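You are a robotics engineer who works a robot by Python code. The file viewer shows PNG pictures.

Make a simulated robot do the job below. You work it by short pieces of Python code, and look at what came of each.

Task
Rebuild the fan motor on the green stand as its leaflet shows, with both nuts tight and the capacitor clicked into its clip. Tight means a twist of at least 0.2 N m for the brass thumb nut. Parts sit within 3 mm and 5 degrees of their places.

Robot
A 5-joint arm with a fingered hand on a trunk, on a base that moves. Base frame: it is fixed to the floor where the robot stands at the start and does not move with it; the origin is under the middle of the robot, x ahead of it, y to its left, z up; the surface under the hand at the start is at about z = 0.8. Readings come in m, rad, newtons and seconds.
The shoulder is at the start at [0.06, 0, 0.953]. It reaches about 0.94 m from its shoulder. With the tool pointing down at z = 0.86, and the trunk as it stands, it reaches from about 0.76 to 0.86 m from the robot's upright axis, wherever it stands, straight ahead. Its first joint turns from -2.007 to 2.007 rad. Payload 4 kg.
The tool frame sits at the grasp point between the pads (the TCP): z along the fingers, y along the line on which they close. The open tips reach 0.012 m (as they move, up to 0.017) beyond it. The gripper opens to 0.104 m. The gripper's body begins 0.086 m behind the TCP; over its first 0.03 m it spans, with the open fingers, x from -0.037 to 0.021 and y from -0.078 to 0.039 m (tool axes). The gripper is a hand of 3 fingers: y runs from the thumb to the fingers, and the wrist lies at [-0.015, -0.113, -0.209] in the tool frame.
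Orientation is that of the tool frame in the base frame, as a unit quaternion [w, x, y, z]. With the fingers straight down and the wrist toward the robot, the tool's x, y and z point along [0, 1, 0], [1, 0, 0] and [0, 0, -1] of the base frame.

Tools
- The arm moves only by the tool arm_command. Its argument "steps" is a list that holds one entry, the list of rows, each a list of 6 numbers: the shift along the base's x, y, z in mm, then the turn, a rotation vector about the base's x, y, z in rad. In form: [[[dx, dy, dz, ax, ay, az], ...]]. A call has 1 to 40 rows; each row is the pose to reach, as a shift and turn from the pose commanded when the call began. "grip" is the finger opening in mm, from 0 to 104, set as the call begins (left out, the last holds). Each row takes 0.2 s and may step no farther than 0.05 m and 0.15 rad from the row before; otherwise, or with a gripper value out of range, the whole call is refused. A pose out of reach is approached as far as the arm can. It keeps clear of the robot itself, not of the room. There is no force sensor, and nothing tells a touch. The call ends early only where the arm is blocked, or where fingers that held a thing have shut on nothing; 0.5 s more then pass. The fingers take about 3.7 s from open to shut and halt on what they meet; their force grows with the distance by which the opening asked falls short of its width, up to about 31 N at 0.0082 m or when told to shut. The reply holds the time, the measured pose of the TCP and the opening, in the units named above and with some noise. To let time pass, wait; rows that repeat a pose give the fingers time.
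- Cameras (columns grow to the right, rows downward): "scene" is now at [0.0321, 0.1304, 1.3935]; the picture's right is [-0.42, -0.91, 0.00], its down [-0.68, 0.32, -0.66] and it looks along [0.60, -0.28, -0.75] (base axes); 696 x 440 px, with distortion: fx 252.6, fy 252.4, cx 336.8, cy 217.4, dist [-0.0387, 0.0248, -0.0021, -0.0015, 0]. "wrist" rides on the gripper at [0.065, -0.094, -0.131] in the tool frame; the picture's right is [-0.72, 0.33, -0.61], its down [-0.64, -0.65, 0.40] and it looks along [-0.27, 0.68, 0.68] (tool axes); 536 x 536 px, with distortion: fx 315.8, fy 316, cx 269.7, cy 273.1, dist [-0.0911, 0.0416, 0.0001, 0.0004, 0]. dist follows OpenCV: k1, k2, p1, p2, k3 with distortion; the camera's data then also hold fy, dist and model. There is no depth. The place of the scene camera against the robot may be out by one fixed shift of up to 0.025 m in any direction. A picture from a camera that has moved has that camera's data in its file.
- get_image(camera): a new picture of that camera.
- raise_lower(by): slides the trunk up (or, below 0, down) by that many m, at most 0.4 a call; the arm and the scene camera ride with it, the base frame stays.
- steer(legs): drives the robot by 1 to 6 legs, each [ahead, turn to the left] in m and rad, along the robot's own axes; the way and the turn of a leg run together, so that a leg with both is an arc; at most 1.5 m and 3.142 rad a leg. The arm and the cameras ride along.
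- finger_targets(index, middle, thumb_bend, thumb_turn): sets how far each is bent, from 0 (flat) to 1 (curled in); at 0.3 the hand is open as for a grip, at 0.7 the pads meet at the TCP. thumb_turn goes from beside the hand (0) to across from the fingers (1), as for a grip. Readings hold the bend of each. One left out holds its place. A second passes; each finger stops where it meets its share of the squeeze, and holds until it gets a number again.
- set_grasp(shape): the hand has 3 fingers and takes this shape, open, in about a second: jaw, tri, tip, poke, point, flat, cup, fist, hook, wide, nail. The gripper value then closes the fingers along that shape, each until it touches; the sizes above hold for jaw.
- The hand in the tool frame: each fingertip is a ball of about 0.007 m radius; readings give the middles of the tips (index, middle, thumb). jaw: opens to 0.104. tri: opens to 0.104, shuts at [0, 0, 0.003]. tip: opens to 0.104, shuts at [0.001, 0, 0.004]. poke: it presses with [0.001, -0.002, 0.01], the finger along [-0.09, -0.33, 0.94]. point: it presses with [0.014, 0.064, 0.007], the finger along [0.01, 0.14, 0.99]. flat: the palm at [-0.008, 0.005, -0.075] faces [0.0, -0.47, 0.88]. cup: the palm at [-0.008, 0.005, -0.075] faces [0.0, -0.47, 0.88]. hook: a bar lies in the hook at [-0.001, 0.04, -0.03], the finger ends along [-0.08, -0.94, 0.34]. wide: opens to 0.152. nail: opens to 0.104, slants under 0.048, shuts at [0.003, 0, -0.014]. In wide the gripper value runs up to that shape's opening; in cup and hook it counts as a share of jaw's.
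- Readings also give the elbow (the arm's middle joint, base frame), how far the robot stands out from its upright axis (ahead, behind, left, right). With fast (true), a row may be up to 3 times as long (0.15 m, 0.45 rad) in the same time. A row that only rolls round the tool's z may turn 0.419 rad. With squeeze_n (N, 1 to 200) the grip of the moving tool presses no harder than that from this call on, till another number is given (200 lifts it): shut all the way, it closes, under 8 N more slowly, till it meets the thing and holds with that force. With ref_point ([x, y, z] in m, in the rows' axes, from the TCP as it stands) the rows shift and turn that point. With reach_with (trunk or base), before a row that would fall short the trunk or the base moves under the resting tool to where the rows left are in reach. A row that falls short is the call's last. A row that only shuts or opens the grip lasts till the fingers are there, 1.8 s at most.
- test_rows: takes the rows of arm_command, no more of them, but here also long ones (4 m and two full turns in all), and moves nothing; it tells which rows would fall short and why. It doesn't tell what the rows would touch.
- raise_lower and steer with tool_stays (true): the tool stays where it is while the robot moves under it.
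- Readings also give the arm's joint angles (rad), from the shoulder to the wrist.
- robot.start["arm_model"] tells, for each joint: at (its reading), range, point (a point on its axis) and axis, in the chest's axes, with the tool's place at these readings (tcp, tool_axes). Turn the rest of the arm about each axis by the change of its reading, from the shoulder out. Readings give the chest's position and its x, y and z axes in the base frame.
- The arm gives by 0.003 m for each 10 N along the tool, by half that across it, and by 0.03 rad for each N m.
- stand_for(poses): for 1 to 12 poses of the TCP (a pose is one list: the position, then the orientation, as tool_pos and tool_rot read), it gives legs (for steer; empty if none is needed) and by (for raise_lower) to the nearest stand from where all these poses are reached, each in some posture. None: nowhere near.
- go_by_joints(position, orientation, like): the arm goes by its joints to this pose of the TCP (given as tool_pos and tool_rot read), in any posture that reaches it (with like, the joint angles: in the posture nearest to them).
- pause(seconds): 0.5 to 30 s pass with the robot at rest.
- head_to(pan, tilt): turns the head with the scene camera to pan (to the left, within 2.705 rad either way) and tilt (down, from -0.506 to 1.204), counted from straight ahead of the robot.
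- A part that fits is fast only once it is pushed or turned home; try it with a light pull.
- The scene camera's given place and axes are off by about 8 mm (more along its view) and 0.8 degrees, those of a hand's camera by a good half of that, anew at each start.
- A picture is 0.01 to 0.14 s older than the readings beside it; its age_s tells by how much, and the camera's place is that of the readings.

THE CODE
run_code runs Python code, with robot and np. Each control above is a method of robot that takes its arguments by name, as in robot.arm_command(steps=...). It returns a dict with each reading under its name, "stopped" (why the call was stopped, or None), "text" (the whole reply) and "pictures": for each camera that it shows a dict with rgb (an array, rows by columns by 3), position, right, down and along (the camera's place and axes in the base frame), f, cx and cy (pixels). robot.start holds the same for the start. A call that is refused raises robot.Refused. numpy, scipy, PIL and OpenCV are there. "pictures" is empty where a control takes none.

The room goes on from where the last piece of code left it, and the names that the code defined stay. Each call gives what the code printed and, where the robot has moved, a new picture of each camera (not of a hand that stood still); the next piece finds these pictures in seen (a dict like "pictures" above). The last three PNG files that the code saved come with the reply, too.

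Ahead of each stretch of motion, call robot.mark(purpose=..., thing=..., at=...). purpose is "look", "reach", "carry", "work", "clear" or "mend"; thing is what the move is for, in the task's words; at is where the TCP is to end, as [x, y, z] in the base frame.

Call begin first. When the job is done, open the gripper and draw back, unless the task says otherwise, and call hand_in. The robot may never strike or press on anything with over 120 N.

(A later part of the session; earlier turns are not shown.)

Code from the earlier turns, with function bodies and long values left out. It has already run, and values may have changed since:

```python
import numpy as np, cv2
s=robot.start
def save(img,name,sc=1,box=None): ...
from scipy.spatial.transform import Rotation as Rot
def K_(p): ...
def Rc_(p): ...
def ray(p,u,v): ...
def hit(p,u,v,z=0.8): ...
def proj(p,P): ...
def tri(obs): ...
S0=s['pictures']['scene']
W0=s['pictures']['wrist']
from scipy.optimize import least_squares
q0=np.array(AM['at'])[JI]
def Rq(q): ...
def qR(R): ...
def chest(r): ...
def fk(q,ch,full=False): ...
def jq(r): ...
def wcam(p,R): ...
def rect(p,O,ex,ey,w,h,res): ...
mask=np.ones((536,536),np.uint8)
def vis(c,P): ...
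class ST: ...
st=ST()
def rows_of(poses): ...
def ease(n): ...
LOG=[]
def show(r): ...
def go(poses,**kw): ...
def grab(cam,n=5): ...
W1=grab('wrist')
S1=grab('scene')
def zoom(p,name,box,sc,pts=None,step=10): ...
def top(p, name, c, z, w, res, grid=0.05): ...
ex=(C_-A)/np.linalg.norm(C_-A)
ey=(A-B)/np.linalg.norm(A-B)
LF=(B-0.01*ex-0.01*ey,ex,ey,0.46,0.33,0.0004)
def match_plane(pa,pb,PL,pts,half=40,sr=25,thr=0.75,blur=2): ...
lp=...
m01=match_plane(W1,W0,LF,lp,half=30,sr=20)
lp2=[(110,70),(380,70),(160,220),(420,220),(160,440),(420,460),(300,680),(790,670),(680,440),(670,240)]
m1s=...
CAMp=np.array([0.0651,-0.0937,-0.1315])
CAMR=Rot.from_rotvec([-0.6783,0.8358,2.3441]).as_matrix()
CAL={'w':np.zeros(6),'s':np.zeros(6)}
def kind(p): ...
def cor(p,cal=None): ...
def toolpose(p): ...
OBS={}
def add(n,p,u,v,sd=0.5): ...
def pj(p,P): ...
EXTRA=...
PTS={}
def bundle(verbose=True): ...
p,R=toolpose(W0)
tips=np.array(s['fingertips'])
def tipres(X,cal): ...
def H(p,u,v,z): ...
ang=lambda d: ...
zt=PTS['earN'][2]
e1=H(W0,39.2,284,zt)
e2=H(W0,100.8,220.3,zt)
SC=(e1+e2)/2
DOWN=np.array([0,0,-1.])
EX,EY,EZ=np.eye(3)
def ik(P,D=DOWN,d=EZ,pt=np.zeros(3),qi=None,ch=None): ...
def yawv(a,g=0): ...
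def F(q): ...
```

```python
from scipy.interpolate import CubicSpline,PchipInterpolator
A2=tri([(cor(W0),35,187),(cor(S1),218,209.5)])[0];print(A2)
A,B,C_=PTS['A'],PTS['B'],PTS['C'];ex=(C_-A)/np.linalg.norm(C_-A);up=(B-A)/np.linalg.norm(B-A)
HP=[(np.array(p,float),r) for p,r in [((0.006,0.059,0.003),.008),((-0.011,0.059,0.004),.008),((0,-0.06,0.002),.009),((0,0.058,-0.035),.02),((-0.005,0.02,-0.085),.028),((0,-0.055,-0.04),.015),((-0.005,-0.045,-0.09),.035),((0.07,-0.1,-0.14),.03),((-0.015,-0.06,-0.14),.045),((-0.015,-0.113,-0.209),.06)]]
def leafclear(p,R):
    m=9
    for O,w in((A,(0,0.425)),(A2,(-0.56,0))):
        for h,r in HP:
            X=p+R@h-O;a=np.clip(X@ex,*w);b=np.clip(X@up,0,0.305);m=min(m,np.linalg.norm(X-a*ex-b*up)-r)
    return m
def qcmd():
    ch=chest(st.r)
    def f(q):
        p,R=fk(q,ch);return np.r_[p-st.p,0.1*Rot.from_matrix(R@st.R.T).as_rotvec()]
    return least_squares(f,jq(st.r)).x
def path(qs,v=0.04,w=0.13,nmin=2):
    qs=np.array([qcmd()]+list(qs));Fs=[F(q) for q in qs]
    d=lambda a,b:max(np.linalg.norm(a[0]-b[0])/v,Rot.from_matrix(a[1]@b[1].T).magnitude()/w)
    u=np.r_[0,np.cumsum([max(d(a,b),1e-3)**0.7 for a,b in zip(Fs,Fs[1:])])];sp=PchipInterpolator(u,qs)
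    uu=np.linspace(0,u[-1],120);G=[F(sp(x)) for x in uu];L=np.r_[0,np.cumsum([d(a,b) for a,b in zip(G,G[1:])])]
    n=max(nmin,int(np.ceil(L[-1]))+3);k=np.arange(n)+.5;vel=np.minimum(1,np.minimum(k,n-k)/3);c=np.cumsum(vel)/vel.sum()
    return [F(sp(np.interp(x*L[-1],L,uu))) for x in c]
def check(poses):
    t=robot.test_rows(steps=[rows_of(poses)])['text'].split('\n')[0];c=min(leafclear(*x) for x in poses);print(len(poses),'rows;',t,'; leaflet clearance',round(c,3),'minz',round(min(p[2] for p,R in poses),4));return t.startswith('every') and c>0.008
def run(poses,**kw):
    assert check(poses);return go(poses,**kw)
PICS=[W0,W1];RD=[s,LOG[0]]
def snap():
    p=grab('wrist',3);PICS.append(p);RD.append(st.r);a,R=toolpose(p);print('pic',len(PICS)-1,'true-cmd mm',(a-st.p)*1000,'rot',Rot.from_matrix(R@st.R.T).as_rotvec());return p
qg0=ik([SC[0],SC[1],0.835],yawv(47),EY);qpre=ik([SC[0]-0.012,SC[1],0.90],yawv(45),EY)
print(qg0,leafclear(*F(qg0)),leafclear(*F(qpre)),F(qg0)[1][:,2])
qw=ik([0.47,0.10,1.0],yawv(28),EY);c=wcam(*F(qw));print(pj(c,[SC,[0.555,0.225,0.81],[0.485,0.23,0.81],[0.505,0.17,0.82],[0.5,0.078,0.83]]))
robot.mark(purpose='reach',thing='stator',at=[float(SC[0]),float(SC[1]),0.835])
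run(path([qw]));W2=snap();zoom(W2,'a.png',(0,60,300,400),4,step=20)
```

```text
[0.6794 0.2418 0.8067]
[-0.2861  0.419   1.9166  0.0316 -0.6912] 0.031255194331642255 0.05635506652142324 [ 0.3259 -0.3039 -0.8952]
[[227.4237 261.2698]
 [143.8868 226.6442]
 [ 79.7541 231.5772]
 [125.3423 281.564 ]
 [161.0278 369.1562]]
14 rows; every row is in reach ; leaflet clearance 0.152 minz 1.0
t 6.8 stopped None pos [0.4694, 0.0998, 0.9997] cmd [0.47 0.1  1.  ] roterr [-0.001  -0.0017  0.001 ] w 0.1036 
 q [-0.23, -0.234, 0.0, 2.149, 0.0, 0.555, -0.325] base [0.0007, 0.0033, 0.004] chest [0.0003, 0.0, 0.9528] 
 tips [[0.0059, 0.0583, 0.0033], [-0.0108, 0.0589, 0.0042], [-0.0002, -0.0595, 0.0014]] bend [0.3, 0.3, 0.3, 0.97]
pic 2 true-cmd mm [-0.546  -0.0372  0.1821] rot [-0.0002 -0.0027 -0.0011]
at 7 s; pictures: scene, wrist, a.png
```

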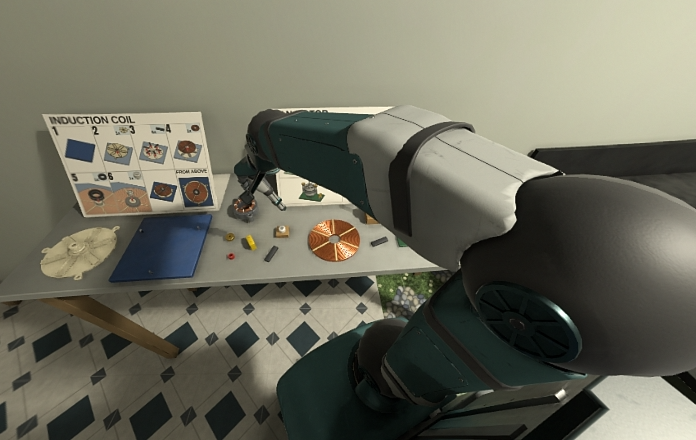

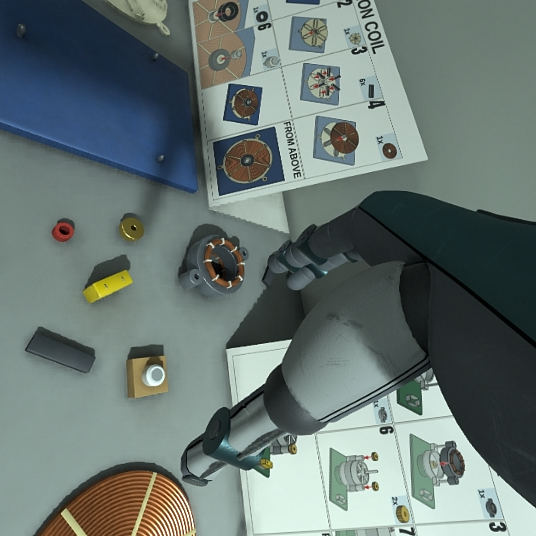

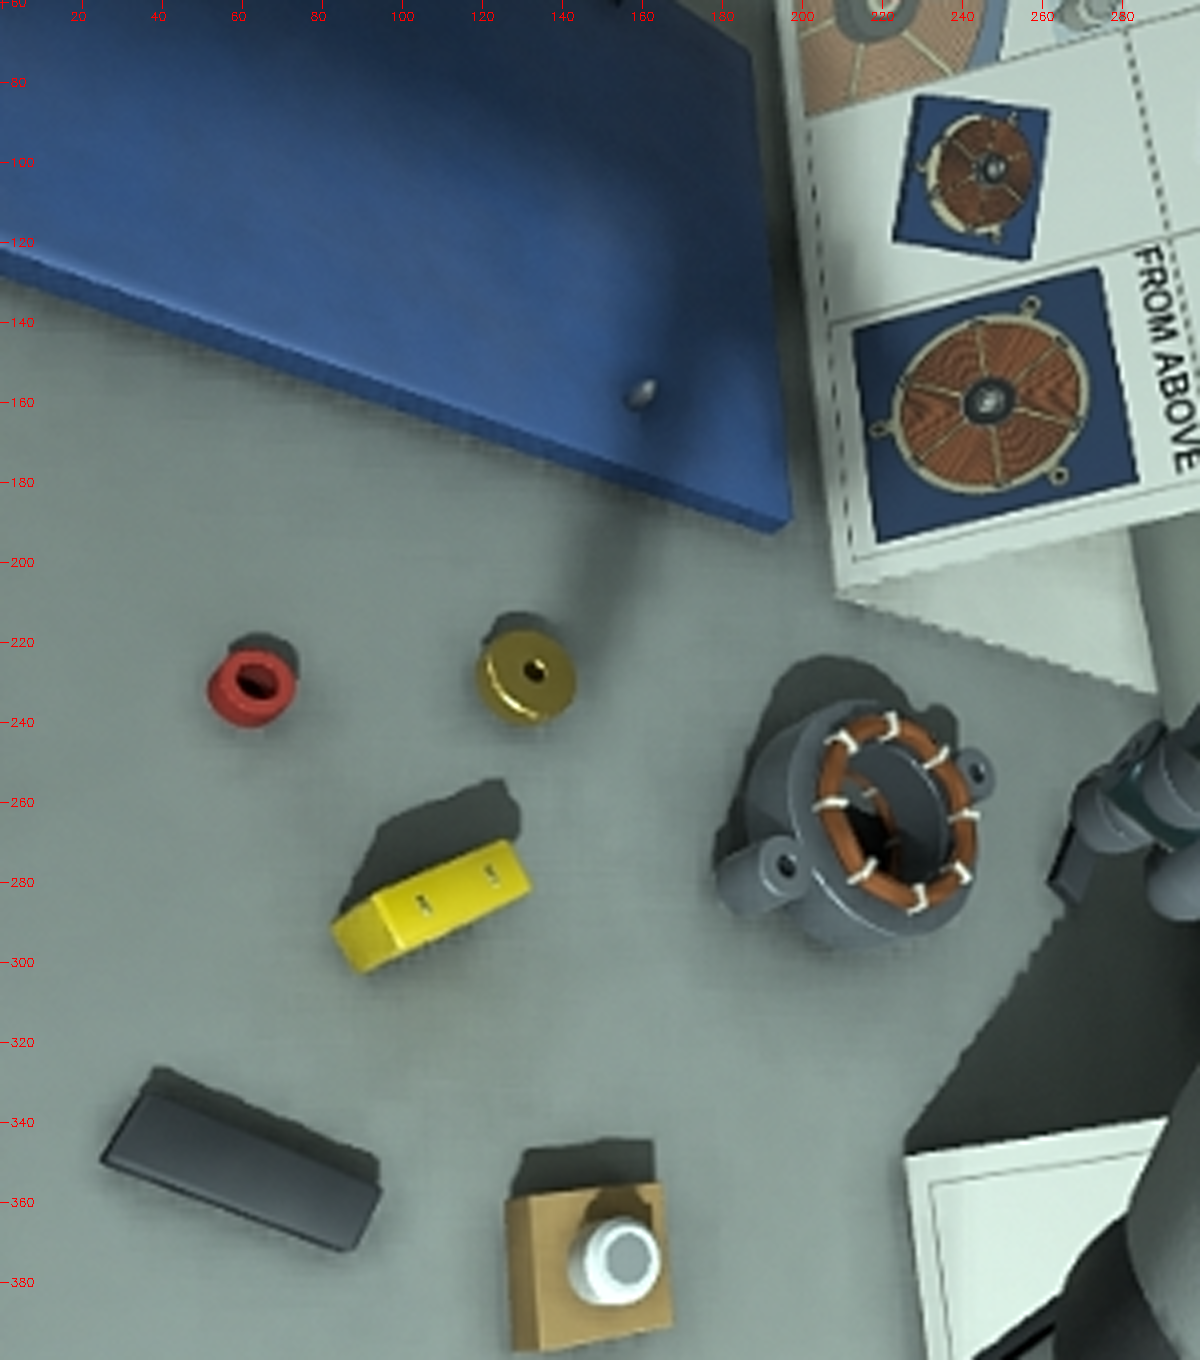

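```python
add('earN',W2,196.2,275.5);add('earF',W2,244,252.5);add('earF',W0,100.8,220.3);add('sens',W2,156.8,373.3);add('A',W2,226,348);add('A2',W2,208.3,208);add('A2',W0,34.5,187.3,0.8);add('A2',S1,218,209.5,0.8)
bundle(['earN','earF','sens','A','A2'])
SC=(PTS['earN']+PTS['earF'])/2
qpre=ik([SC[0]-0.02,SC[1]+0.005,0.895],yawv(46),EY)
run(path([qpre]),grip=98);W3=snap();zoom(W3,'a.png',(70,180,300,410),5)
```

```text
cal {'w': array([ 0.0019, -0.0004,  0.0042,  0.0034,  0.0113,  0.0012]), 's': array([ 0.0111,  0.0065, -0.0312,  0.0065,  0.0079, -0.005 ])} sd [0.0012 0.001  0.0025 0.0017 0.0035 0.0029] rms 0.4520050875156591
A [0.6124 0.055  0.8102] [0.0025 0.0009 0.0032] [[-0.3, 0.5], [-0.0, 0.5], [-0.0, -0.4], [0.3, -0.6]]
sens [0.5017 0.0751 0.8303] [0.0019 0.0009 0.0027] [[0.1, -0.6], [0.4, -1.0], [0.1, -0.1], [-0.5, 0.9]]
earN [0.5877 0.1514 0.8367] [0.0024 0.001  0.0028] [[0.0, 0.0], [-0.0, 0.3], [0.1, -0.0]]
earF [0.68   0.1606 0.838 ] [0.0032 0.0011 0.0033] [[0.0, -0.3], [0.1, 0.2]]
A2 [0.6796 0.2392 0.8065] [0.0035 0.0017 0.0034] [[0.0, -0.3], [0.1, 0.1], [1.0, 0.4]]
8 rows; every row is in reach ; leaflet clearance 0.057 minz 0.895
t 8.8 stopped None pos [0.6141, 0.1604, 0.895] cmd [0.6138 0.161  0.895 ] roterr [-0.0008  0.0044 -0.0026] w 0.0984 
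 q [-0.298, 0.288, 0.0, 1.902, 0.0, 0.197, -0.646] base [0.0007, 0.0033, 0.004] chest [0.0003, 0.0, 0.9528] 
 tips [[0.006, 0.055, 0.0041], [-0.0105, 0.0573, 0.0034], [-0.0001, -0.0569, 0.0024]] bend [0.33, 0.32, 0.32, 0.97]
pic 3 true-cmd mm [ 0.7249 -0.9332  1.0745] rot [ 0.0025  0.0026 -0.0052]
at 9 s; pictures: scene, wrist, a.png
```

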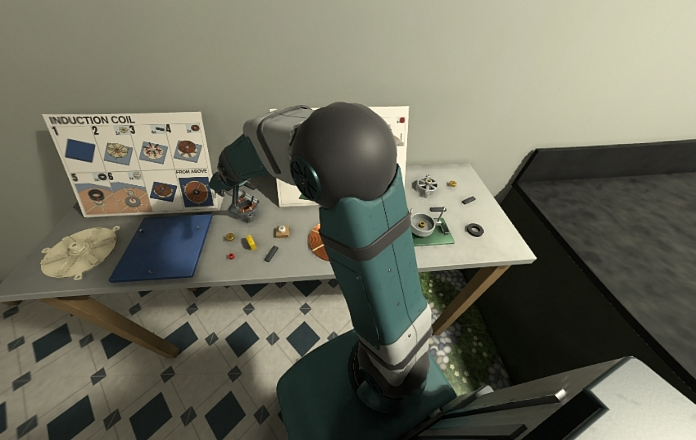

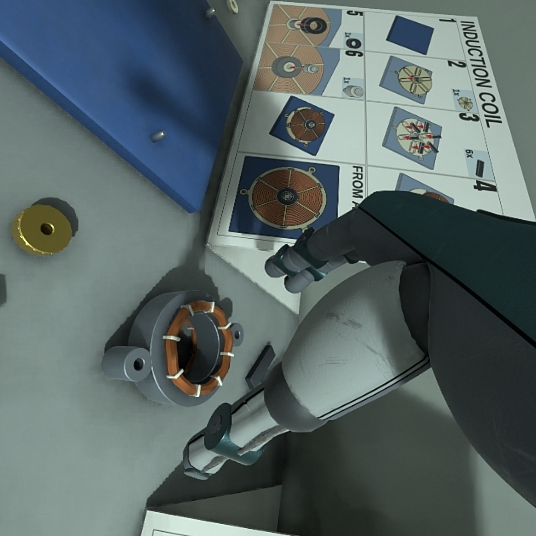

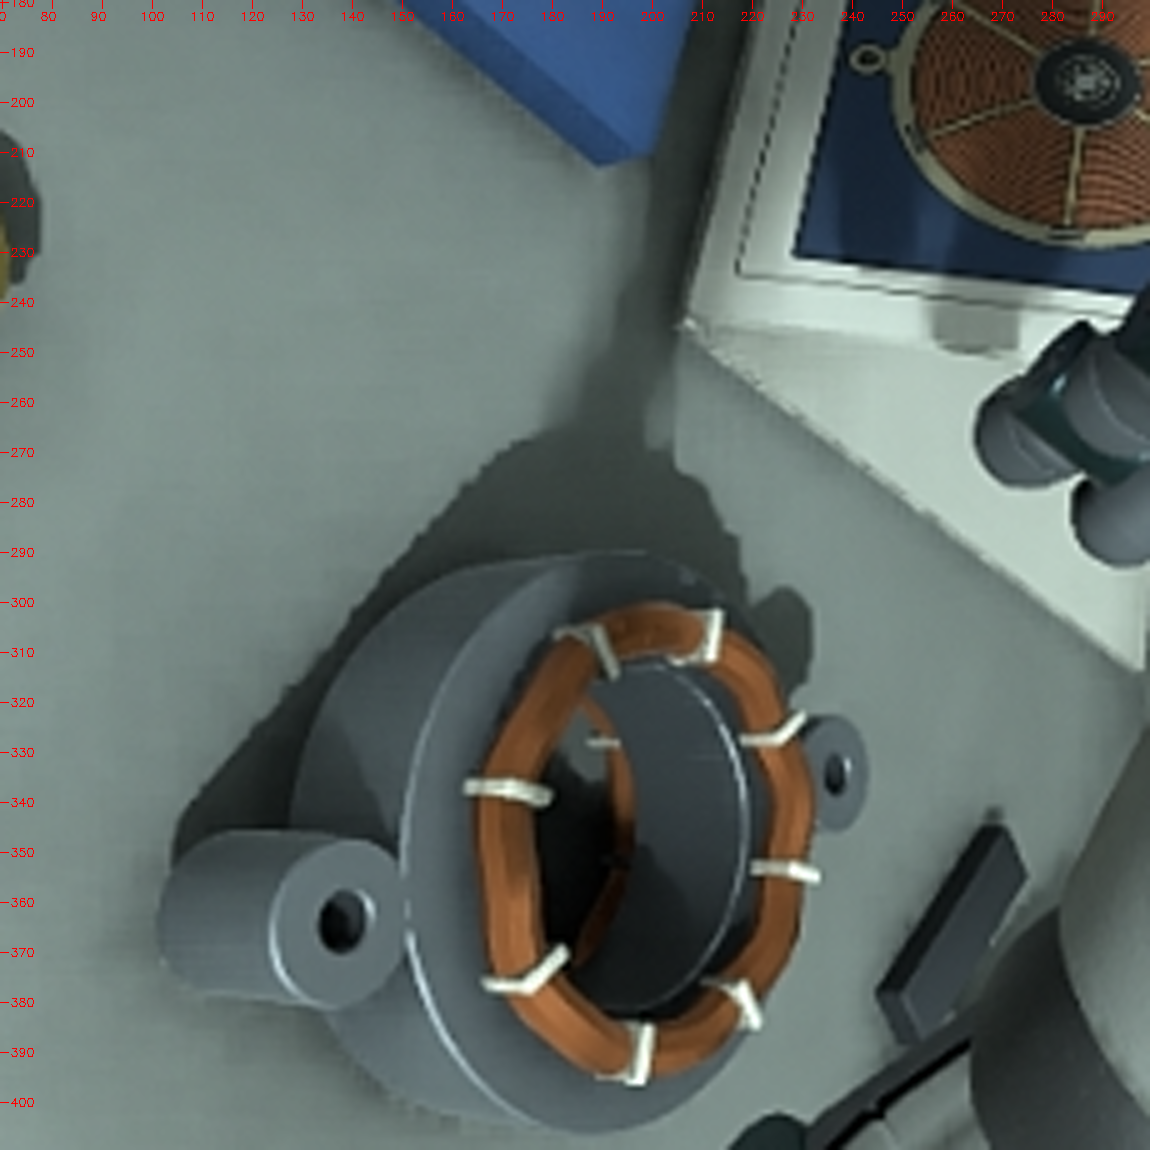

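```python
S2=grab('scene')
def handmask(p):
    q=dict(p);m=mask if kind(p)=='w' else np.ones(p['rgb'].shape[:2],np.uint8);q['rgb']=m*255;return q
def track(tag,ref,others,PL,n=30,half=22,sr=22,thr=0.93,blur=2,md=40):
    G=lambda p:cv2.GaussianBlur(cv2.cvtColor(rect(cor(p),*PL),cv2.COLOR_RGB2GRAY).astype('f'),(0,0),blur)
    M=lambda p:cv2.erode((rect(cor(handmask(p)),*PL)>250).astype(np.uint8),np.ones((2*half+15,)*2,np.uint8),borderValue=0)
    ga=G(ref);ma=M(ref);Ms=[M(p) for p in others];Gs=[G(p) for p in others];ma=ma*(np.sum(Ms,0)>0).astype(np.uint8)
    pts=cv2.goodFeaturesToTrack(ga,n,0.03,md,mask=ma,blockSize=15);cnt=0
    if pts is None: print(tag,'none');return
    P=lambda x,y:PL[0]+x*PL[5]*PL[1]+y*PL[5]*PL[2]
    for i,(x,y) in enumerate(pts[:,0].astype(int)):
        if min(x,y)-half-sr<0 or x+half+sr>=ga.shape[1] or y+half+sr>=ga.shape[0]: continue
        o=[]
        for p,gb,mb in zip(others,Gs,Ms):
            if not mb[y,x]: continue
            m=cv2.matchTemplate(gb[y-half-sr:y+half+sr+1,x-half-sr:x+half+sr+1],ga[y-half:y+half+1,x-half:x+half+1],cv2.TM_CCOEFF_NORMED);_,v,_,(a,b)=cv2.minMaxLoc(m)
            if v<thr or min(a,b)==0 or max(a,b)==2*sr: continue
            da=0.5*(m[b,a-1]-m[b,a+1])/(m[b,a-1]+m[b,a+1]-2*v);db=0.5*(m[b-1,a]-m[b+1,a])/(m[b-1,a]+m[b+1,a]-2*v)
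            o.append((p,*pj(cor(p),P(x+a+da-sr,y+b+db-sr))[0],0.3))
        if o: OBS['f%d%03d'%(tag,i)]=[(ref,*pj(cor(ref),P(x,y))[0],0.3)]+o;cnt+=1
    print(tag,cnt)
A,B,C_,A2=PTS['A'],PTS['B'],PTS['C'],PTS['A2'];ex=(C_-A)/np.linalg.norm(C_-A);up=(B-A)/np.linalg.norm(B-A)
LF2=(A2-0.3*ex+0.3*up,ex,-up,0.3,0.3,0.0004);LF=(A+0.3*up,ex,-up,0.42,0.3,0.0004)
track(1,W2,[W0,W3],LF2,25);track(2,W1,[W0,W2],LF,20)
for k in [k for k in OBS if k[0]=='l' and k[1:].isdigit()]: OBS.pop(k)
add('earN',W3,138.3,363.2,0.4);add('earF',W3,236.7,333.9,0.4)
bundle(['earN','earF','sens','A','A2'])
zoom(S2,'a.png',(395,160,500,255),10)
def circ(c,r,n=60,a0=0,a1=360): 
    t=np.radians(np.linspace(a0,a1,n,endpoint=False));return np.array(c)+r*np.stack([np.cos(t),np.sin(t),0*t],1)
SC=(PTS['earN']+PTS['earF'])/2;print(SC,np.linalg.norm(PTS['earN']-PTS['earF']),ang(PTS['earF']-PTS['earN']))
M=np.r_[circ(SC,0.038),circ(SC-[0,0,.022],0.038),circ(SC,0.023),circ(PTS['earN'],0.009,30),circ(PTS['earN']-[0,0,.022],0.009,30),circ(PTS['earN'],0.0035,16),circ(PTS['earF'],0.009,30)]
zoom(W3,'b.png',(90,270,260,420),7,pj(cor(W3),M));zoom(W0,'c.png',(10,200,130,310),8,pj(cor(W0),M))
```

```text
1 23
2 20
cal {'w': array([ 0.0055, -0.0031,  0.0123, -0.0014,  0.0053,  0.0085]), 's': array([ 0.0072,  0.0045, -0.0255,  0.004 ,  0.0098,  0.0023])} sd [0.0009 0.0004 0.0024 0.0013 0.0013 0.0025] rms 0.5475792093164189
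A [0.6215 0.054  0.8024] [0.0023 0.0006 0.0032] [[-0.2, -0.3], [-0.4, 0.3], [0.1, -0.3], [0.1, 0.1]]
sens [0.5093 0.0748 0.8246] [0.0019 0.0008 0.003 ] [[0.4, -1.6], [-0.5, -1.5], [0.3, -0.2], [-0.4, 2.2]]
earN [0.5964 0.1516 0.8305] [0.0021 0.0006 0.0025] [[-0.3, -0.4], [-0.1, 0.3], [-0.3, 0.9], [0.1, -0.0]]
earF [0.6906 0.1603 0.8302] [0.0026 0.0006 0.0026] [[-0.3, 0.4], [0.0, 0.1], [0.2, -0.1]]
A2 [0.6898 0.24   0.8003] [0.0034 0.0015 0.0036] [[0.0, 0.0], [-0.0, -0.3], [0.7, 0.5]]
[0.6435 0.156  0.8304] 0.09459996605372538 5.326470599502494
at 9 s; pictures: a.png, b.png, c.png
```

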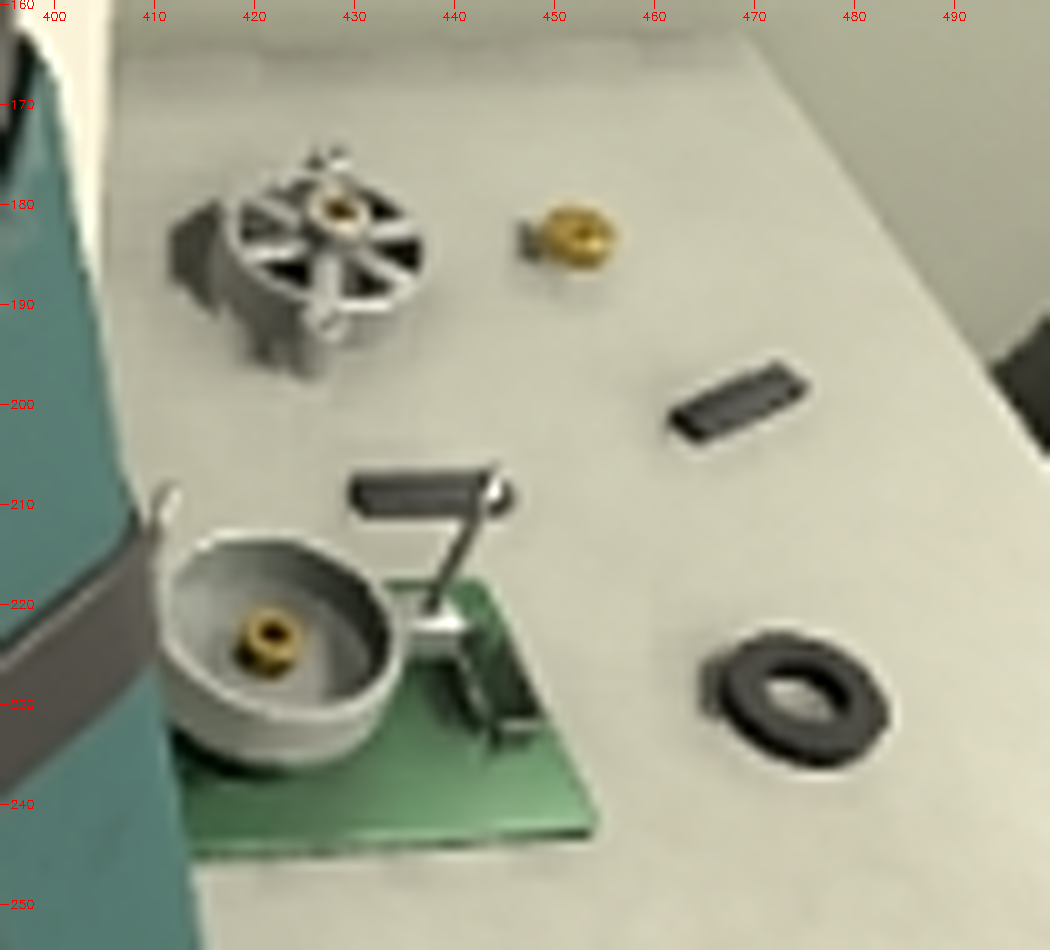

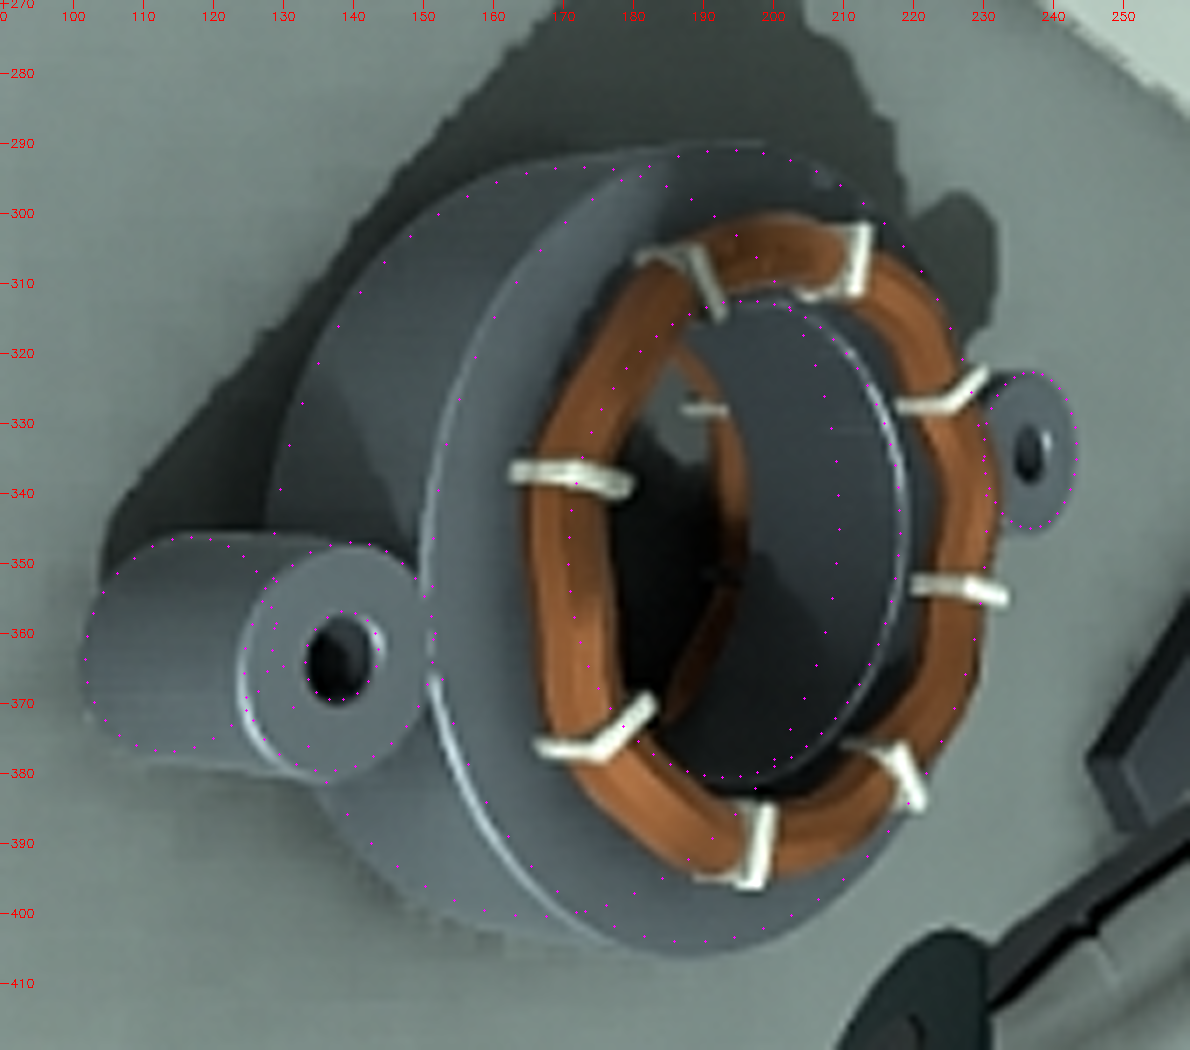

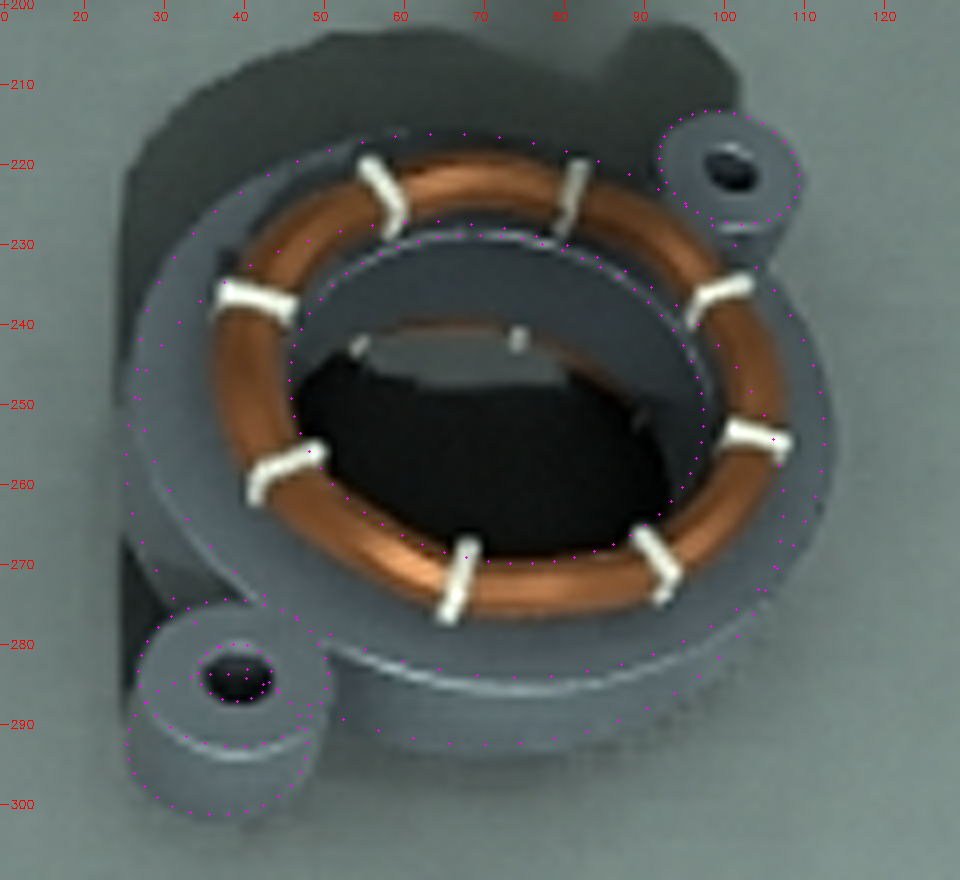

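```python
CAL['i']=np.zeros(5)
PD={}
def cor(p,cal=None,d=None):
    cal=cal or CAL;e=cal[kind(p)]+(PD.get(id(p),0) if d is None else d);c=dict(p);M=Rot.from_matrix(Rc_(p)).as_matrix();c['position']=np.array(p['position'])+M@e[:3];M=M@Rot.from_rotvec(e[3:]).as_matrix();c['right'],c['down'],c['along']=M.T
    if kind(p)=='w':
        i=cal['i'];c['f']=p['f']*(1+i[0]);c['fy']=p['fy']*(1+i[0]);c['cx']=p['cx']+316*i[1];c['cy']=p['cy']+316*i[2];c['dist']=p['dist']+[i[3],i[4],0,0,0]
    return c
def tipres(X,cal):
    p,R=toolpose(W0);return (pj(cor(W0,cal,0),p+tips[:2]@R.T)-[[277.5,262.5],[295,279.5]])/2.0
EXTRA[1]=tipres
from scipy.sparse import lil_matrix
def bundle(verbose=(),isd=1.,psd=1.):
    names=list(OBS);pics={id(o[0]):o[0] for n in names for o in OBS[n]};ks=list(pics);n0=17+6*len(ks)
    X0=[tri([(cor(p),u,v) for p,u,v,_ in OBS[n]])[0] if len(OBS[n])>1 else hit(cor(OBS[n][0][0]),*OBS[n][0][1:3],0.85) for n in names]
    by={k:np.array([(i,o[1],o[2],o[3]) for i,n in enumerate(names) for o in OBS[n] if id(o[0])==k]) for k in pics}
    pri=np.r_[.003,.003,.007,[.006]*3,.015,.015,.02,[.012]*3,isd*np.array([.004,.004,.004,.005,.005])+1e-7,np.ravel([np.array([.0002]*3+[.0005]*3)*(psd if kind(pics[k])=='w' else 0.5)+1e-7 for k in ks])]
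    x=np.r_[CAL['w'],CAL['s'],CAL['i']*(isd>0),np.zeros(6*len(ks)),np.ravel(X0)]
    cal_=lambda x:{'w':x[:6],'s':x[6:12],'i':x[12:17]}
    def fp(x,j,dX=0):
        b=by[ks[j]];return ((pj(cor(pics[ks[j]],cal_(x),x[17+6*j:23+6*j]),x[n0:].reshape(-1,3)[b[:,0].astype(int)]+dX)-b[:,1:3])/b[:,3:]).ravel()
    fe=lambda x:np.concatenate([np.ravel(e(dict(zip(names,x[n0:].reshape(-1,3))),cal_(x))) for e in EXTRA])
    h=1e-6;E=lambda i:np.eye(1,len(x),i)[0]*h
    for it in range(7):
        Js=[np.eye(n0,len(x))/pri[:,None]];rs=[x[:n0]/pri];raw=[]
        for j,k in enumerate(ks):
            r=fp(x,j);J=np.zeros((len(r),len(x)))
            for i in list(range(17))+list(range(17+6*j,23+6*j)): J[:,i]=(fp(x+E(i),j)-r)/h
            for a in range(3): J[np.arange(len(r)),n0+3*np.repeat(by[k][:,0].astype(int),2)+a]=(fp(x,j,np.eye(3)[a]*h)-r)/h
            w=(1+(r/2)**2)**-0.5;Js.append(J*w[:,None]);rs.append(r*w);raw.append(r)
        r=fe(x);J=np.zeros((len(r),len(x)))
        for i in list(range(17))+[n0+3*m+a for m,n in enumerate(names) if not n[1:].isdigit() or n=='A2' for a in range(3)]: J[:,i]=(fe(x+E(i))-r)/h
        J=np.vstack(Js+[J]);r=np.concatenate(rs+[r]);Cv=np.linalg.inv(J.T@J+np.eye(len(x))*1e-3);x=x-Cv@(J.T@r)
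    CAL.update(cal_(x));PD.update({k:x[17+6*j:23+6*j] for j,k in enumerate(ks)});PTS.update(zip(names,x[n0:].reshape(-1,3)));sd=np.sqrt(np.diag(Cv))
    print('w',CAL['w'],'sd',sd[:6],'\n i',CAL['i'],sd[12:17],'cost',round(r@r,1),'rms',[round(float(np.sqrt(np.mean(a**2))),2) for a in raw])
    for i,n in enumerate(names):
        if n in verbose: print(' ',n,PTS[n],sd[n0+3*i:n0+3+3*i],[np.round(pj(cor(p),PTS[n])[0]-[u,v],1).tolist() for p,u,v,_ in OBS[n]])
for n,o in dict(bush=[(W1,86,323),(S2,421.8,222.6)],nut2=[(W1,198.8,401.8),(S2,452.5,182.6)],bar4=[(W1,138,365),(S2,437,208.3)],sRb=[(W1,86.7,356.7),(S2,437.5,220)],sRt=[(W1,96.3,373.3),(S2,443.8,207)],sLt=[(W1,98.5,300.5),(S2,411.3,208.3)],gFR=[(W1,42.5,383.5),(S2,454,242)],gBR=[(W1,114.5,370),(S2,442.8,217.3)]).items():
    for p,u,v in o: add(n,p,u,v,0.7)
for a,b in((0,0),(1,0),(0,1),(0,4),(1,1)):
    print(a,b);bundle(['earN','sens','bar2'],a,b)
```

```text
0 0
w [ 0.0049 -0.0029  0.0138 -0.0008  0.0053  0.0098] sd [0.0007 0.0003 0.0019 0.0011 0.0012 0.0021] 
 i [-0.  0. -0.  0.  0.] [0. 0. 0. 0. 0.] cost 57.4 rms [0.39, 0.39, 0.53, 0.59, 0.25, 0.31]
  sens [0.5103 0.075  0.8233] [0.0016 0.0007 0.0025] [[0.3, -1.6], [-0.5, -1.8], [0.3, -0.3], [-0.2, 2.3]]
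  bar2 [ 0.3577 -0.1728  0.7998] [0.0012 0.0009 0.0034] [[-0.0, 0.4], [0.1, 0.0]]
  earN [0.5976 0.1517 0.8289] [0.0018 0.0005 0.0021] [[-0.2, -0.5], [-0.1, 0.3], [-0.2, 0.9], [0.1, 0.0]]
1 0
w [ 0.0047 -0.0036  0.0133  0.001   0.007   0.0088] sd [0.0008 0.0005 0.0023 0.0022 0.0026 0.0021] 
 i [-0.0013  0.0011 -0.0047 -0.0004  0.0019] [0.003  0.0026 0.0026 0.0034 0.0026] cost 53.8 rms [0.35, 0.4, 0.33, 0.65, 0.19, 0.31]
  sens [0.5094 0.0744 0.8237] [0.0015 0.0006 0.0024] [[0.3, -0.6], [-0.4, -1.6], [0.4, -0.3], [-0.3, 2.7]]
  bar2 [ 0.3569 -0.1734  0.8004] [0.0013 0.001  0.0035] [[0.0, 0.4], [0.1, 0.0]]
  earN [0.5971 0.1517 0.8291] [0.0019 0.0006 0.0022] [[-0.2, -0.6], [-0.2, 0.3], [-0.3, 0.6], [0.1, 0.0]]
0 1
w [ 0.0033 -0.0015  0.0128  0.0002  0.0087  0.0062] sd [0.0008 0.0006 0.0021 0.0016 0.0017 0.0024] 
 i [-0.  0. -0.  0.  0.] [0. 0. 0. 0. 0.] cost 41.2 rms [0.31, 0.39, 0.25, 0.61, 0.13, 0.3]
  sens [0.5082 0.0735 0.8242] [0.0017 0.0007 0.0025] [[0.4, -0.4], [-0.1, -1.6], [0.3, -0.3], [-0.4, 2.5]]
  bar2 [ 0.3564 -0.1744  0.8014] [0.0014 0.0011 0.0035] [[0.1, 0.4], [0.1, -0.0]]
  earN [0.5957 0.1506 0.8299] [0.002  0.0006 0.0022] [[-0.1, -0.6], [-0.2, 0.2], [0.0, 0.4], [-0.0, 0.0]]
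0 4
w [ 0.0027 -0.0005  0.0105  0.0005  0.0093  0.0037] sd [0.001  0.0009 0.003  0.0029 0.0029 0.0036] 
 i [ 0. -0. -0.  0. -0.] [0. 0. 0. 0. 0.] cost 31.0 rms [0.3, 0.38, 0.2, 0.36, 0.08, 0.29]
  sens [0.5061 0.0732 0.8255] [0.0028 0.0011 0.0032] [[0.2, -0.4], [0.2, -1.5], [0.2, -0.2], [-0.5, 1.4]]
  bar2 [ 0.3543 -0.1746  0.8041] [0.0025 0.0017 0.0042] [[0.1, 0.3], [0.1, -0.0]]
  earN [0.5931 0.1498 0.8312] [0.0031 0.0011 0.0029] [[-0.1, -0.2], [-0.1, 0.2], [0.1, 0.1], [-0.0, 0.0]]
1 1
w [ 0.0034 -0.0016  0.0124  0.0013  0.0084  0.0061] sd [0.0009 0.0008 0.0024 0.0024 0.0027 0.0025] 
 i [ 0.0004 -0.0002 -0.0019 -0.0002  0.0016] [0.0031 0.0029 0.0028 0.0034 0.0026] cost 40.3 rms [0.33, 0.39, 0.25, 0.58, 0.12, 0.29]
  sens [0.5081 0.0734 0.8243] [0.0017 0.0007 0.0025] [[0.3, -0.4], [-0.1, -1.7], [0.3, -0.3], [-0.4, 2.4]]
  bar2 [ 0.3562 -0.1745  0.8014] [0.0014 0.0011 0.0036] [[0.1, 0.4], [0.1, -0.0]]
  earN [0.5953 0.1505 0.8302] [0.0021 0.0007 0.0022] [[-0.1, -0.5], [-0.2, 0.2], [-0.0, 0.4], [-0.0, 0.0]]
at 9 s; pictures: none, as the robot has not moved
```

```python
bundle([],1,2)
SC=(PTS['earN']+PTS['earF'])/2;print(SC,ang(PTS['earF']-PTS['earN']))
GP=np.array([-0.001,0,0.006]);G0=np.array([SC[0],SC[1],0.8205])
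run(path([ik(G0+[0,0,0.035],yawv(45),EY,GP),ik(G0,yawv(45),EY,GP)],v=0.025));W4=snap()
r=go([(st.p,st.R)],grip=60,squeeze_n=3);W5=snap()
zoom(W4,'a.png',(140,220,380,500),4);zoom(W5,'b.png',(140,220,380,500),4)
```

```text
w [ 0.0026 -0.0008  0.0112  0.0012  0.0088  0.0041] sd [0.001  0.001  0.0027 0.0026 0.0029 0.003 ] 
 i [ 0.0011 -0.0018 -0.0007  0.0004  0.0009] [0.0032 0.0032 0.003  0.0034 0.0026] cost 33.7 rms [0.33, 0.39, 0.2, 0.47, 0.09, 0.29]
[0.6408 0.1544 0.8309] 5.476194927577189
7 rows; every row is in reach ; leaflet clearance 0.02 minz 0.8255
t 10.7 stopped None pos [0.6383, 0.1571, 0.8254] cmd [0.6384 0.1568 0.8255] roterr [-0.0011  0.0046 -0.0008] w 0.0984 
 q [-0.279, 0.456, 0.0, 1.88, 0.0, 0.051, -0.651] base [0.0007, 0.0033, 0.004] chest [0.0004, 0.0, 0.9528] 
 tips [[0.006, 0.055, 0.0041], [-0.0105, 0.0573, 0.0034], [-0.0001, -0.0569, 0.0024]] bend [0.33, 0.32, 0.32, 0.97]
pic 4 true-cmd mm [-0.641  -1.3134  1.0807] rot [-0.0003  0.003   0.0008]
t 11.8 stopped None pos [0.6379, 0.157, 0.8254] cmd [0.6384 0.1568 0.8255] roterr [-0.0011  0.0046 -0.0008] w 0.0742 
 q [-0.279, 0.456, 0.0, 1.881, 0.0, 0.051, -0.651] base [0.0007, 0.0033, 0.004] chest [0.0003, 0.0, 0.9528] 
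 tips [[0.0059, 0.0433, 0.0039], [-0.0105, 0.0416, 0.0036], [-0.0004, -0.046, 0.0032]] bend [0.42, 0.43, 0.41, 0.99]
pic 5 true-cmd mm [-0.964  -1.3959  1.0417] rot [-0.0003  0.0033  0.0009]
at 12 s; pictures: scene, wrist, a.png, b.png
```

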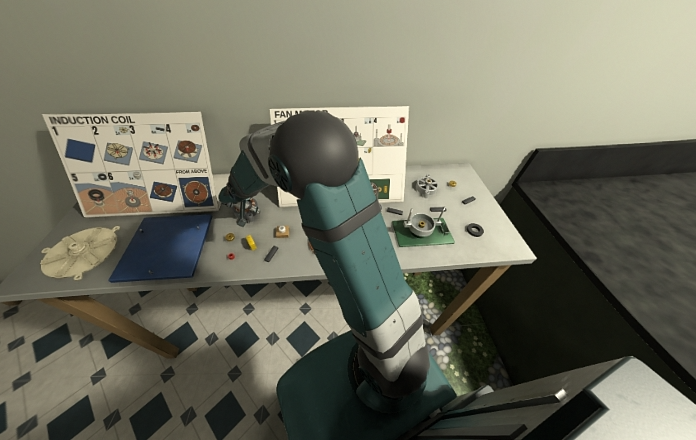

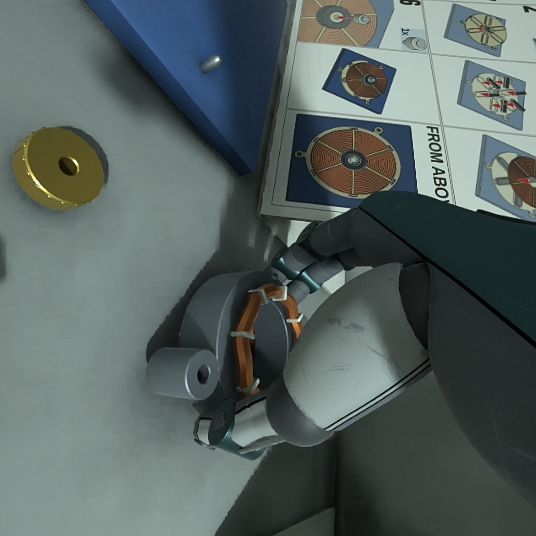

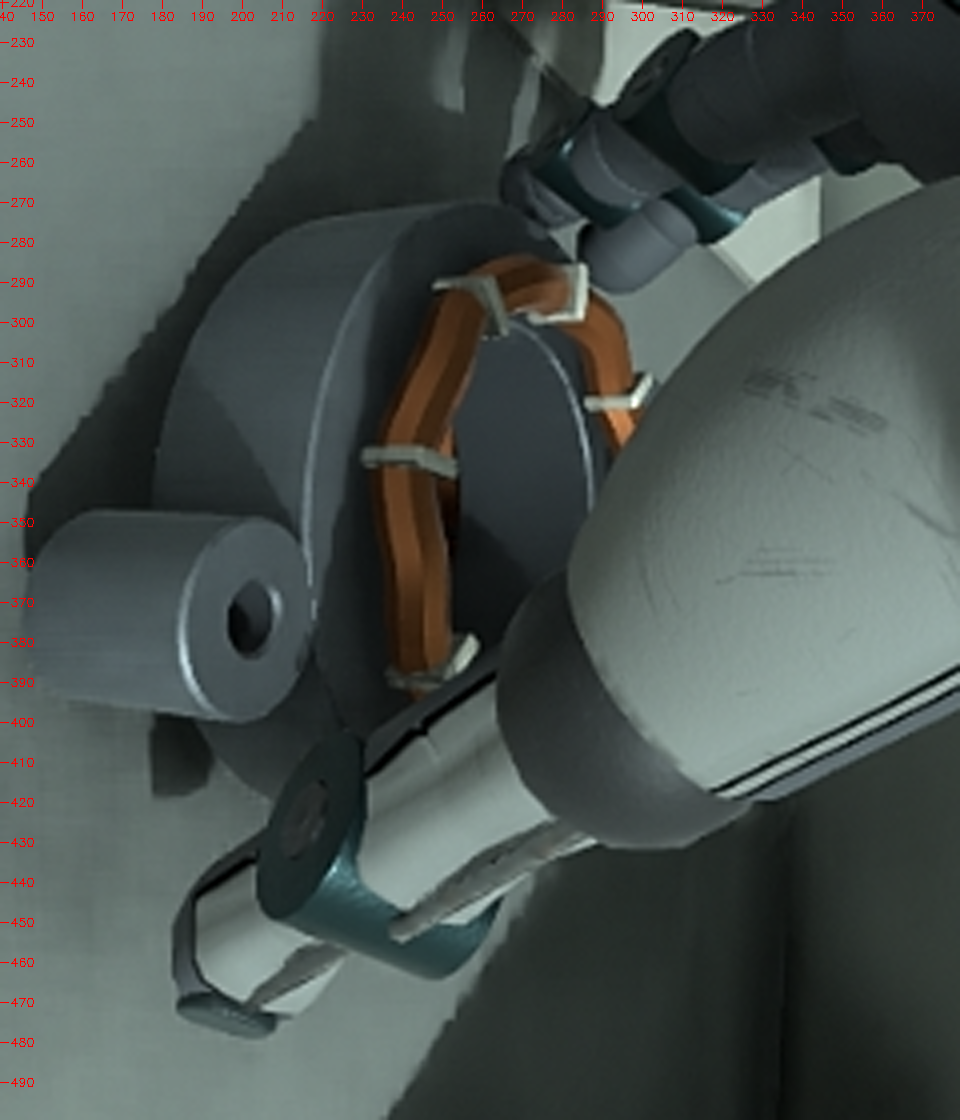

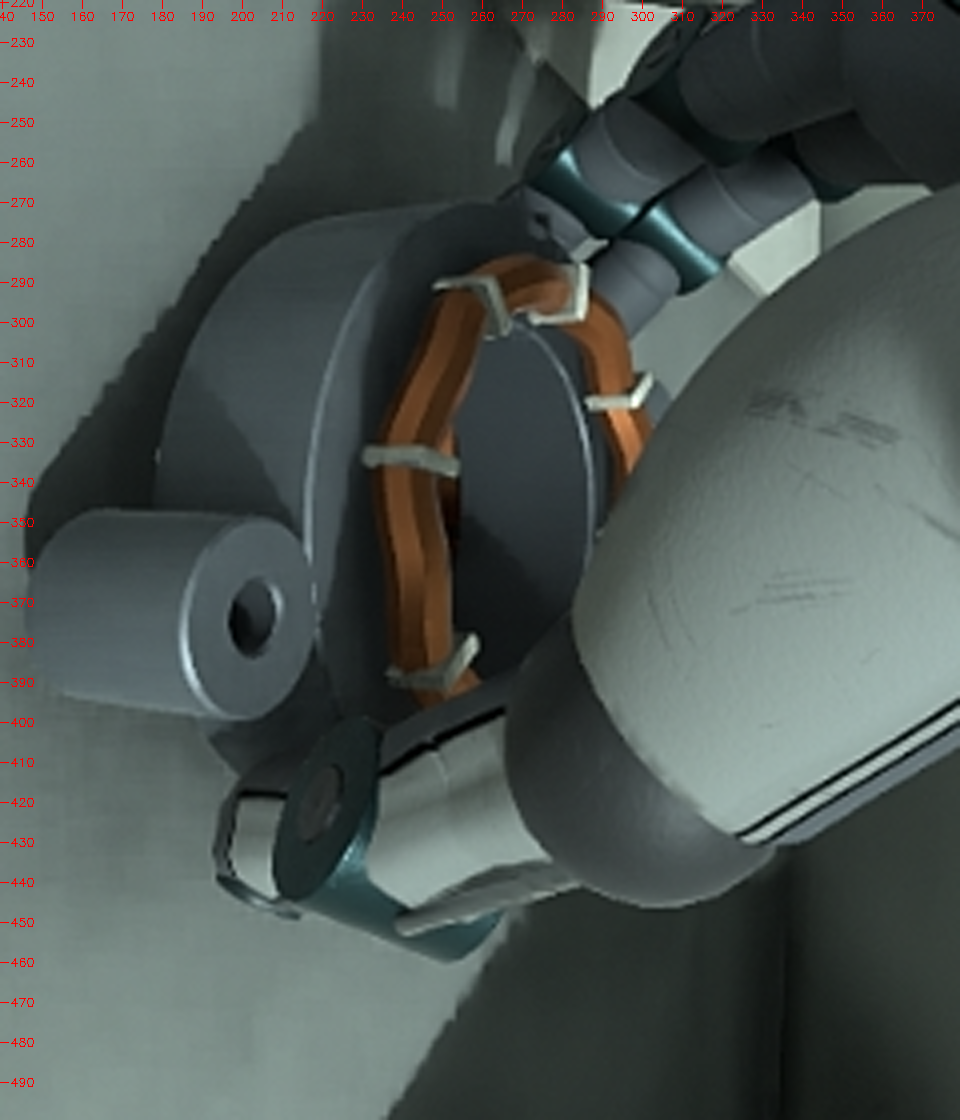

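```python
S3=grab('scene')
add('earN',W4,202.5,373.6,0.5)
A,B,C_,A2=PTS['A'],PTS['B'],PTS['C'],PTS['A2'];ex=(C_-A)/np.linalg.norm(C_-A);up=(B-A)/np.linalg.norm(B-A)
LF2=(A2-0.3*ex+0.3*up,ex,-up,0.3,0.3,0.0004)
for k in [k for k in OBS if k[:2]=='f1']: OBS.pop(k)
track(1,W2,[W0,W3,W4],LF2,30)
bundle(['earN','earF','bush','sRb','sRt','sLt','gFL','gFR','gBL','gBR','bellhub','nut2','bar4'],1,2.5)
print(ang(PTS['gFR']-PTS['gFL']),ang(PTS['gBR']-PTS['gBL']),ang(PTS['sRt']-PTS['sLt']))
for W,r in zip(PICS,RD):
    p,R=np.array(r['tool_pos']),Rq(r['tool_rot']);p2,R2=fk(jq(r),chest(r));print(R.T@(W['position']-p),Rot.from_matrix(R.T@Rc_(W)@CAMR.T).as_rotvec(),R2.T@(W['position']-p2),Rot.from_matrix(R2.T@Rc_(W)@CAMR.T).as_rotvec())
MC=PTS['bush'].copy();ear0=ang(PTS['earF']-PTS['earN'])
def carried(R,yaw,P,pt):
    d=R.T@DOWN;e=R.T@yawv(yaw);q=ik(P,DOWN,d,pt);return ang(F(q)[1]@e),q
for D_ in(-48,-50,-52,-54):
    q=ik(G0,yawv(45+D_),EY,GP);print(D_,carried(F(q)[1],ear0+D_,[MC[0],MC[1],0.93],GP),leafclear(*F(q)))
```

```text
1 27
w [ 0.0026 -0.0009  0.0107  0.0001  0.0085  0.0024] sd [0.001  0.001  0.0026 0.0026 0.0028 0.0029] 
 i [-0.0001 -0.0027 -0.0013  0.0004  0.0011] [0.0031 0.003  0.0029 0.0034 0.0023] cost 38.2 rms [0.32, 0.39, 0.19, 0.42, 0.17, 0.15, 0.29]
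  bellhub [ 0.4878 -0.4556  0.8384] [0.0039 0.0056 0.0078] [[-0.2, 0.0], [-0.0, 0.1]]
  earN [0.5925 0.1491 0.8324] [0.0022 0.0008 0.0021] [[-0.2, -0.2], [-0.1, 0.1], [0.2, 0.3], [0.0, 0.4], [-0.0, -0.3]]
  gFL [ 0.3146 -0.2198  0.8071] [0.0018 0.0016 0.0048] [[0.2, -0.2], [0.4, 0.5]]
  gBL [ 0.4071 -0.2541  0.807 ] [0.0021 0.0019 0.0048] [[-0.2, 0.2], [-0.5, -0.7]]
  earF [0.6861 0.1581 0.832 ] [0.0027 0.0008 0.0022] [[-0.2, -0.1], [0.1, 0.1], [0.1, -0.0]]
  bush [ 0.3342 -0.3036  0.848 ] [0.0019 0.0026 0.0059] [[-0.0, 0.1], [-0.1, -0.0]]
  nut2 [ 0.4629 -0.5563  0.8119] [0.0042 0.0085 0.0097] [[-0.0, -0.0], [0.1, -0.0]]
  bar4 [ 0.3842 -0.4206  0.8102] [0.0026 0.0046 0.0074] [[0.0, -0.3], [0.6, -0.0]]
  sRb [ 0.3184 -0.347   0.8554] [0.0019 0.0031 0.006 ] [[-0.0, 0.0], [-0.1, 0.0]]
  sRt [ 0.3189 -0.3486  0.9094] [0.0018 0.0031 0.0056] [[-0.0, 0.0], [-0.0, 0.0]]
  sLt [ 0.3518 -0.2607  0.9112] [0.0019 0.0021 0.0054] [[-0.0, 0.0], [-0.1, -0.0]]
  gFR [ 0.2556 -0.3784  0.8059] [0.002  0.0033 0.0062] [[0.0, -0.1], [0.3, -0.0]]
  gBR [ 0.3484 -0.4122  0.8056] [0.0023 0.0043 0.0071] [[-0.0, 0.2], [-0.4, 0.0]]
-110.39090095327035 -110.35554782774261 -110.49347927560709
[ 0.0653 -0.0932 -0.1311] [ 0.0006 -0.0006  0.0012] [ 0.0658 -0.0944 -0.1315] [ 0.0003  0.0008 -0.001 ]
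[ 0.0644 -0.0932 -0.1315] [-0.0008 -0.0001  0.0001] [ 0.0648 -0.0942 -0.1323] [-0.0006 -0.0003  0.0008]
[ 0.0653 -0.0935 -0.1319] [-0.0008  0.0002  0.0023] [ 0.0658 -0.0931 -0.1325] [-0.0024 -0.0001  0.0008]
[ 0.0644 -0.0936 -0.1321] [-0.0022  0.001   0.0038] [ 0.0644 -0.0937 -0.1321] [-0.0007  0.0005  0.0025]
[ 0.0639 -0.0956 -0.132 ] [-0.0022 -0.0006 -0.0007] [ 0.0646 -0.0948 -0.1326] [-0.0018  0.0003 -0.0013]
[ 0.0638 -0.0955 -0.132 ] [-0.0021 -0.0004 -0.0009] [ 0.0644 -0.0947 -0.1328] [-0.0024  0.0001 -0.0011]
-48 (np.float64(-106.50328308030973), array([ 0.901 , -0.222 ,  2.346 ,  0.3433,  0.3389])) 0.06325798660457907
-50 (np.float64(-108.56254144617363), array([ 0.9042, -0.2275,  2.3561,  0.331 ,  0.3809])) 0.06638323982851432
-52 (np.float64(-110.6201246877744), array([ 0.9073, -0.2334,  2.3672,  0.3171,  0.4233])) 0.0642892408709845
-54 (np.float64(-112.67593783751096), array([ 0.9104, -0.2398,  2.3794,  0.3012,  0.466 ])) 0.06122560106998992
at 12 s; pictures: none, as the robot has not moved
```

```python
poses=[F(ik(G0,yawv(45-52*t),EY,GP)) for t in ease(15)]
robot.mark(purpose='work',thing='stator',at=poses[-1][0].tolist())
run(poses);W6=snap()
def stator_model():
    return np.r_[circ([0,0,0],0.0385,72),circ([0,0,-.022],0.0385,72),circ([-.047,0,0],0.0092,30),circ([-.047,0,-.022],0.0092,30),circ([-.047,0,0],0.0035,16),circ([.047,0,0],0.0092,30)]
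SC=(PTS['earN']+PTS['earF'])/2
Rz=lambda a:Rot.from_euler('z',a,degrees=True).as_matrix()
zoom(W6,'a.png',(160,250,340,460),5,pj(cor(W6),SC+stator_model()@Rz(ear0-52).T))
```

```text
15 rows; every row is in reach ; leaflet clearance 0.024 minz 0.8256
t 15.2 stopped None pos [0.6396, 0.154, 0.8279] cmd [0.6407 0.1538 0.8266] roterr [ 0.0006 -0.005  -0.0012] w 0.0733 
 q [-0.213, 0.463, 0.0, 1.862, 0.0, 0.124, 0.422] base [0.0007, 0.0033, 0.004] chest [0.0004, 0.0, 0.9528] 
 tips [[0.0059, 0.0433, 0.0039], [-0.0105, 0.0416, 0.0036], [0.0007, -0.0453, 0.0036]] bend [0.42, 0.43, 0.41, 0.99]
pic 6 true-cmd mm [-0.5672  0.2737  0.6173] rot [ 0.0016 -0.0032 -0.0005]
at 15 s; pictures: scene, wrist, a.png
```

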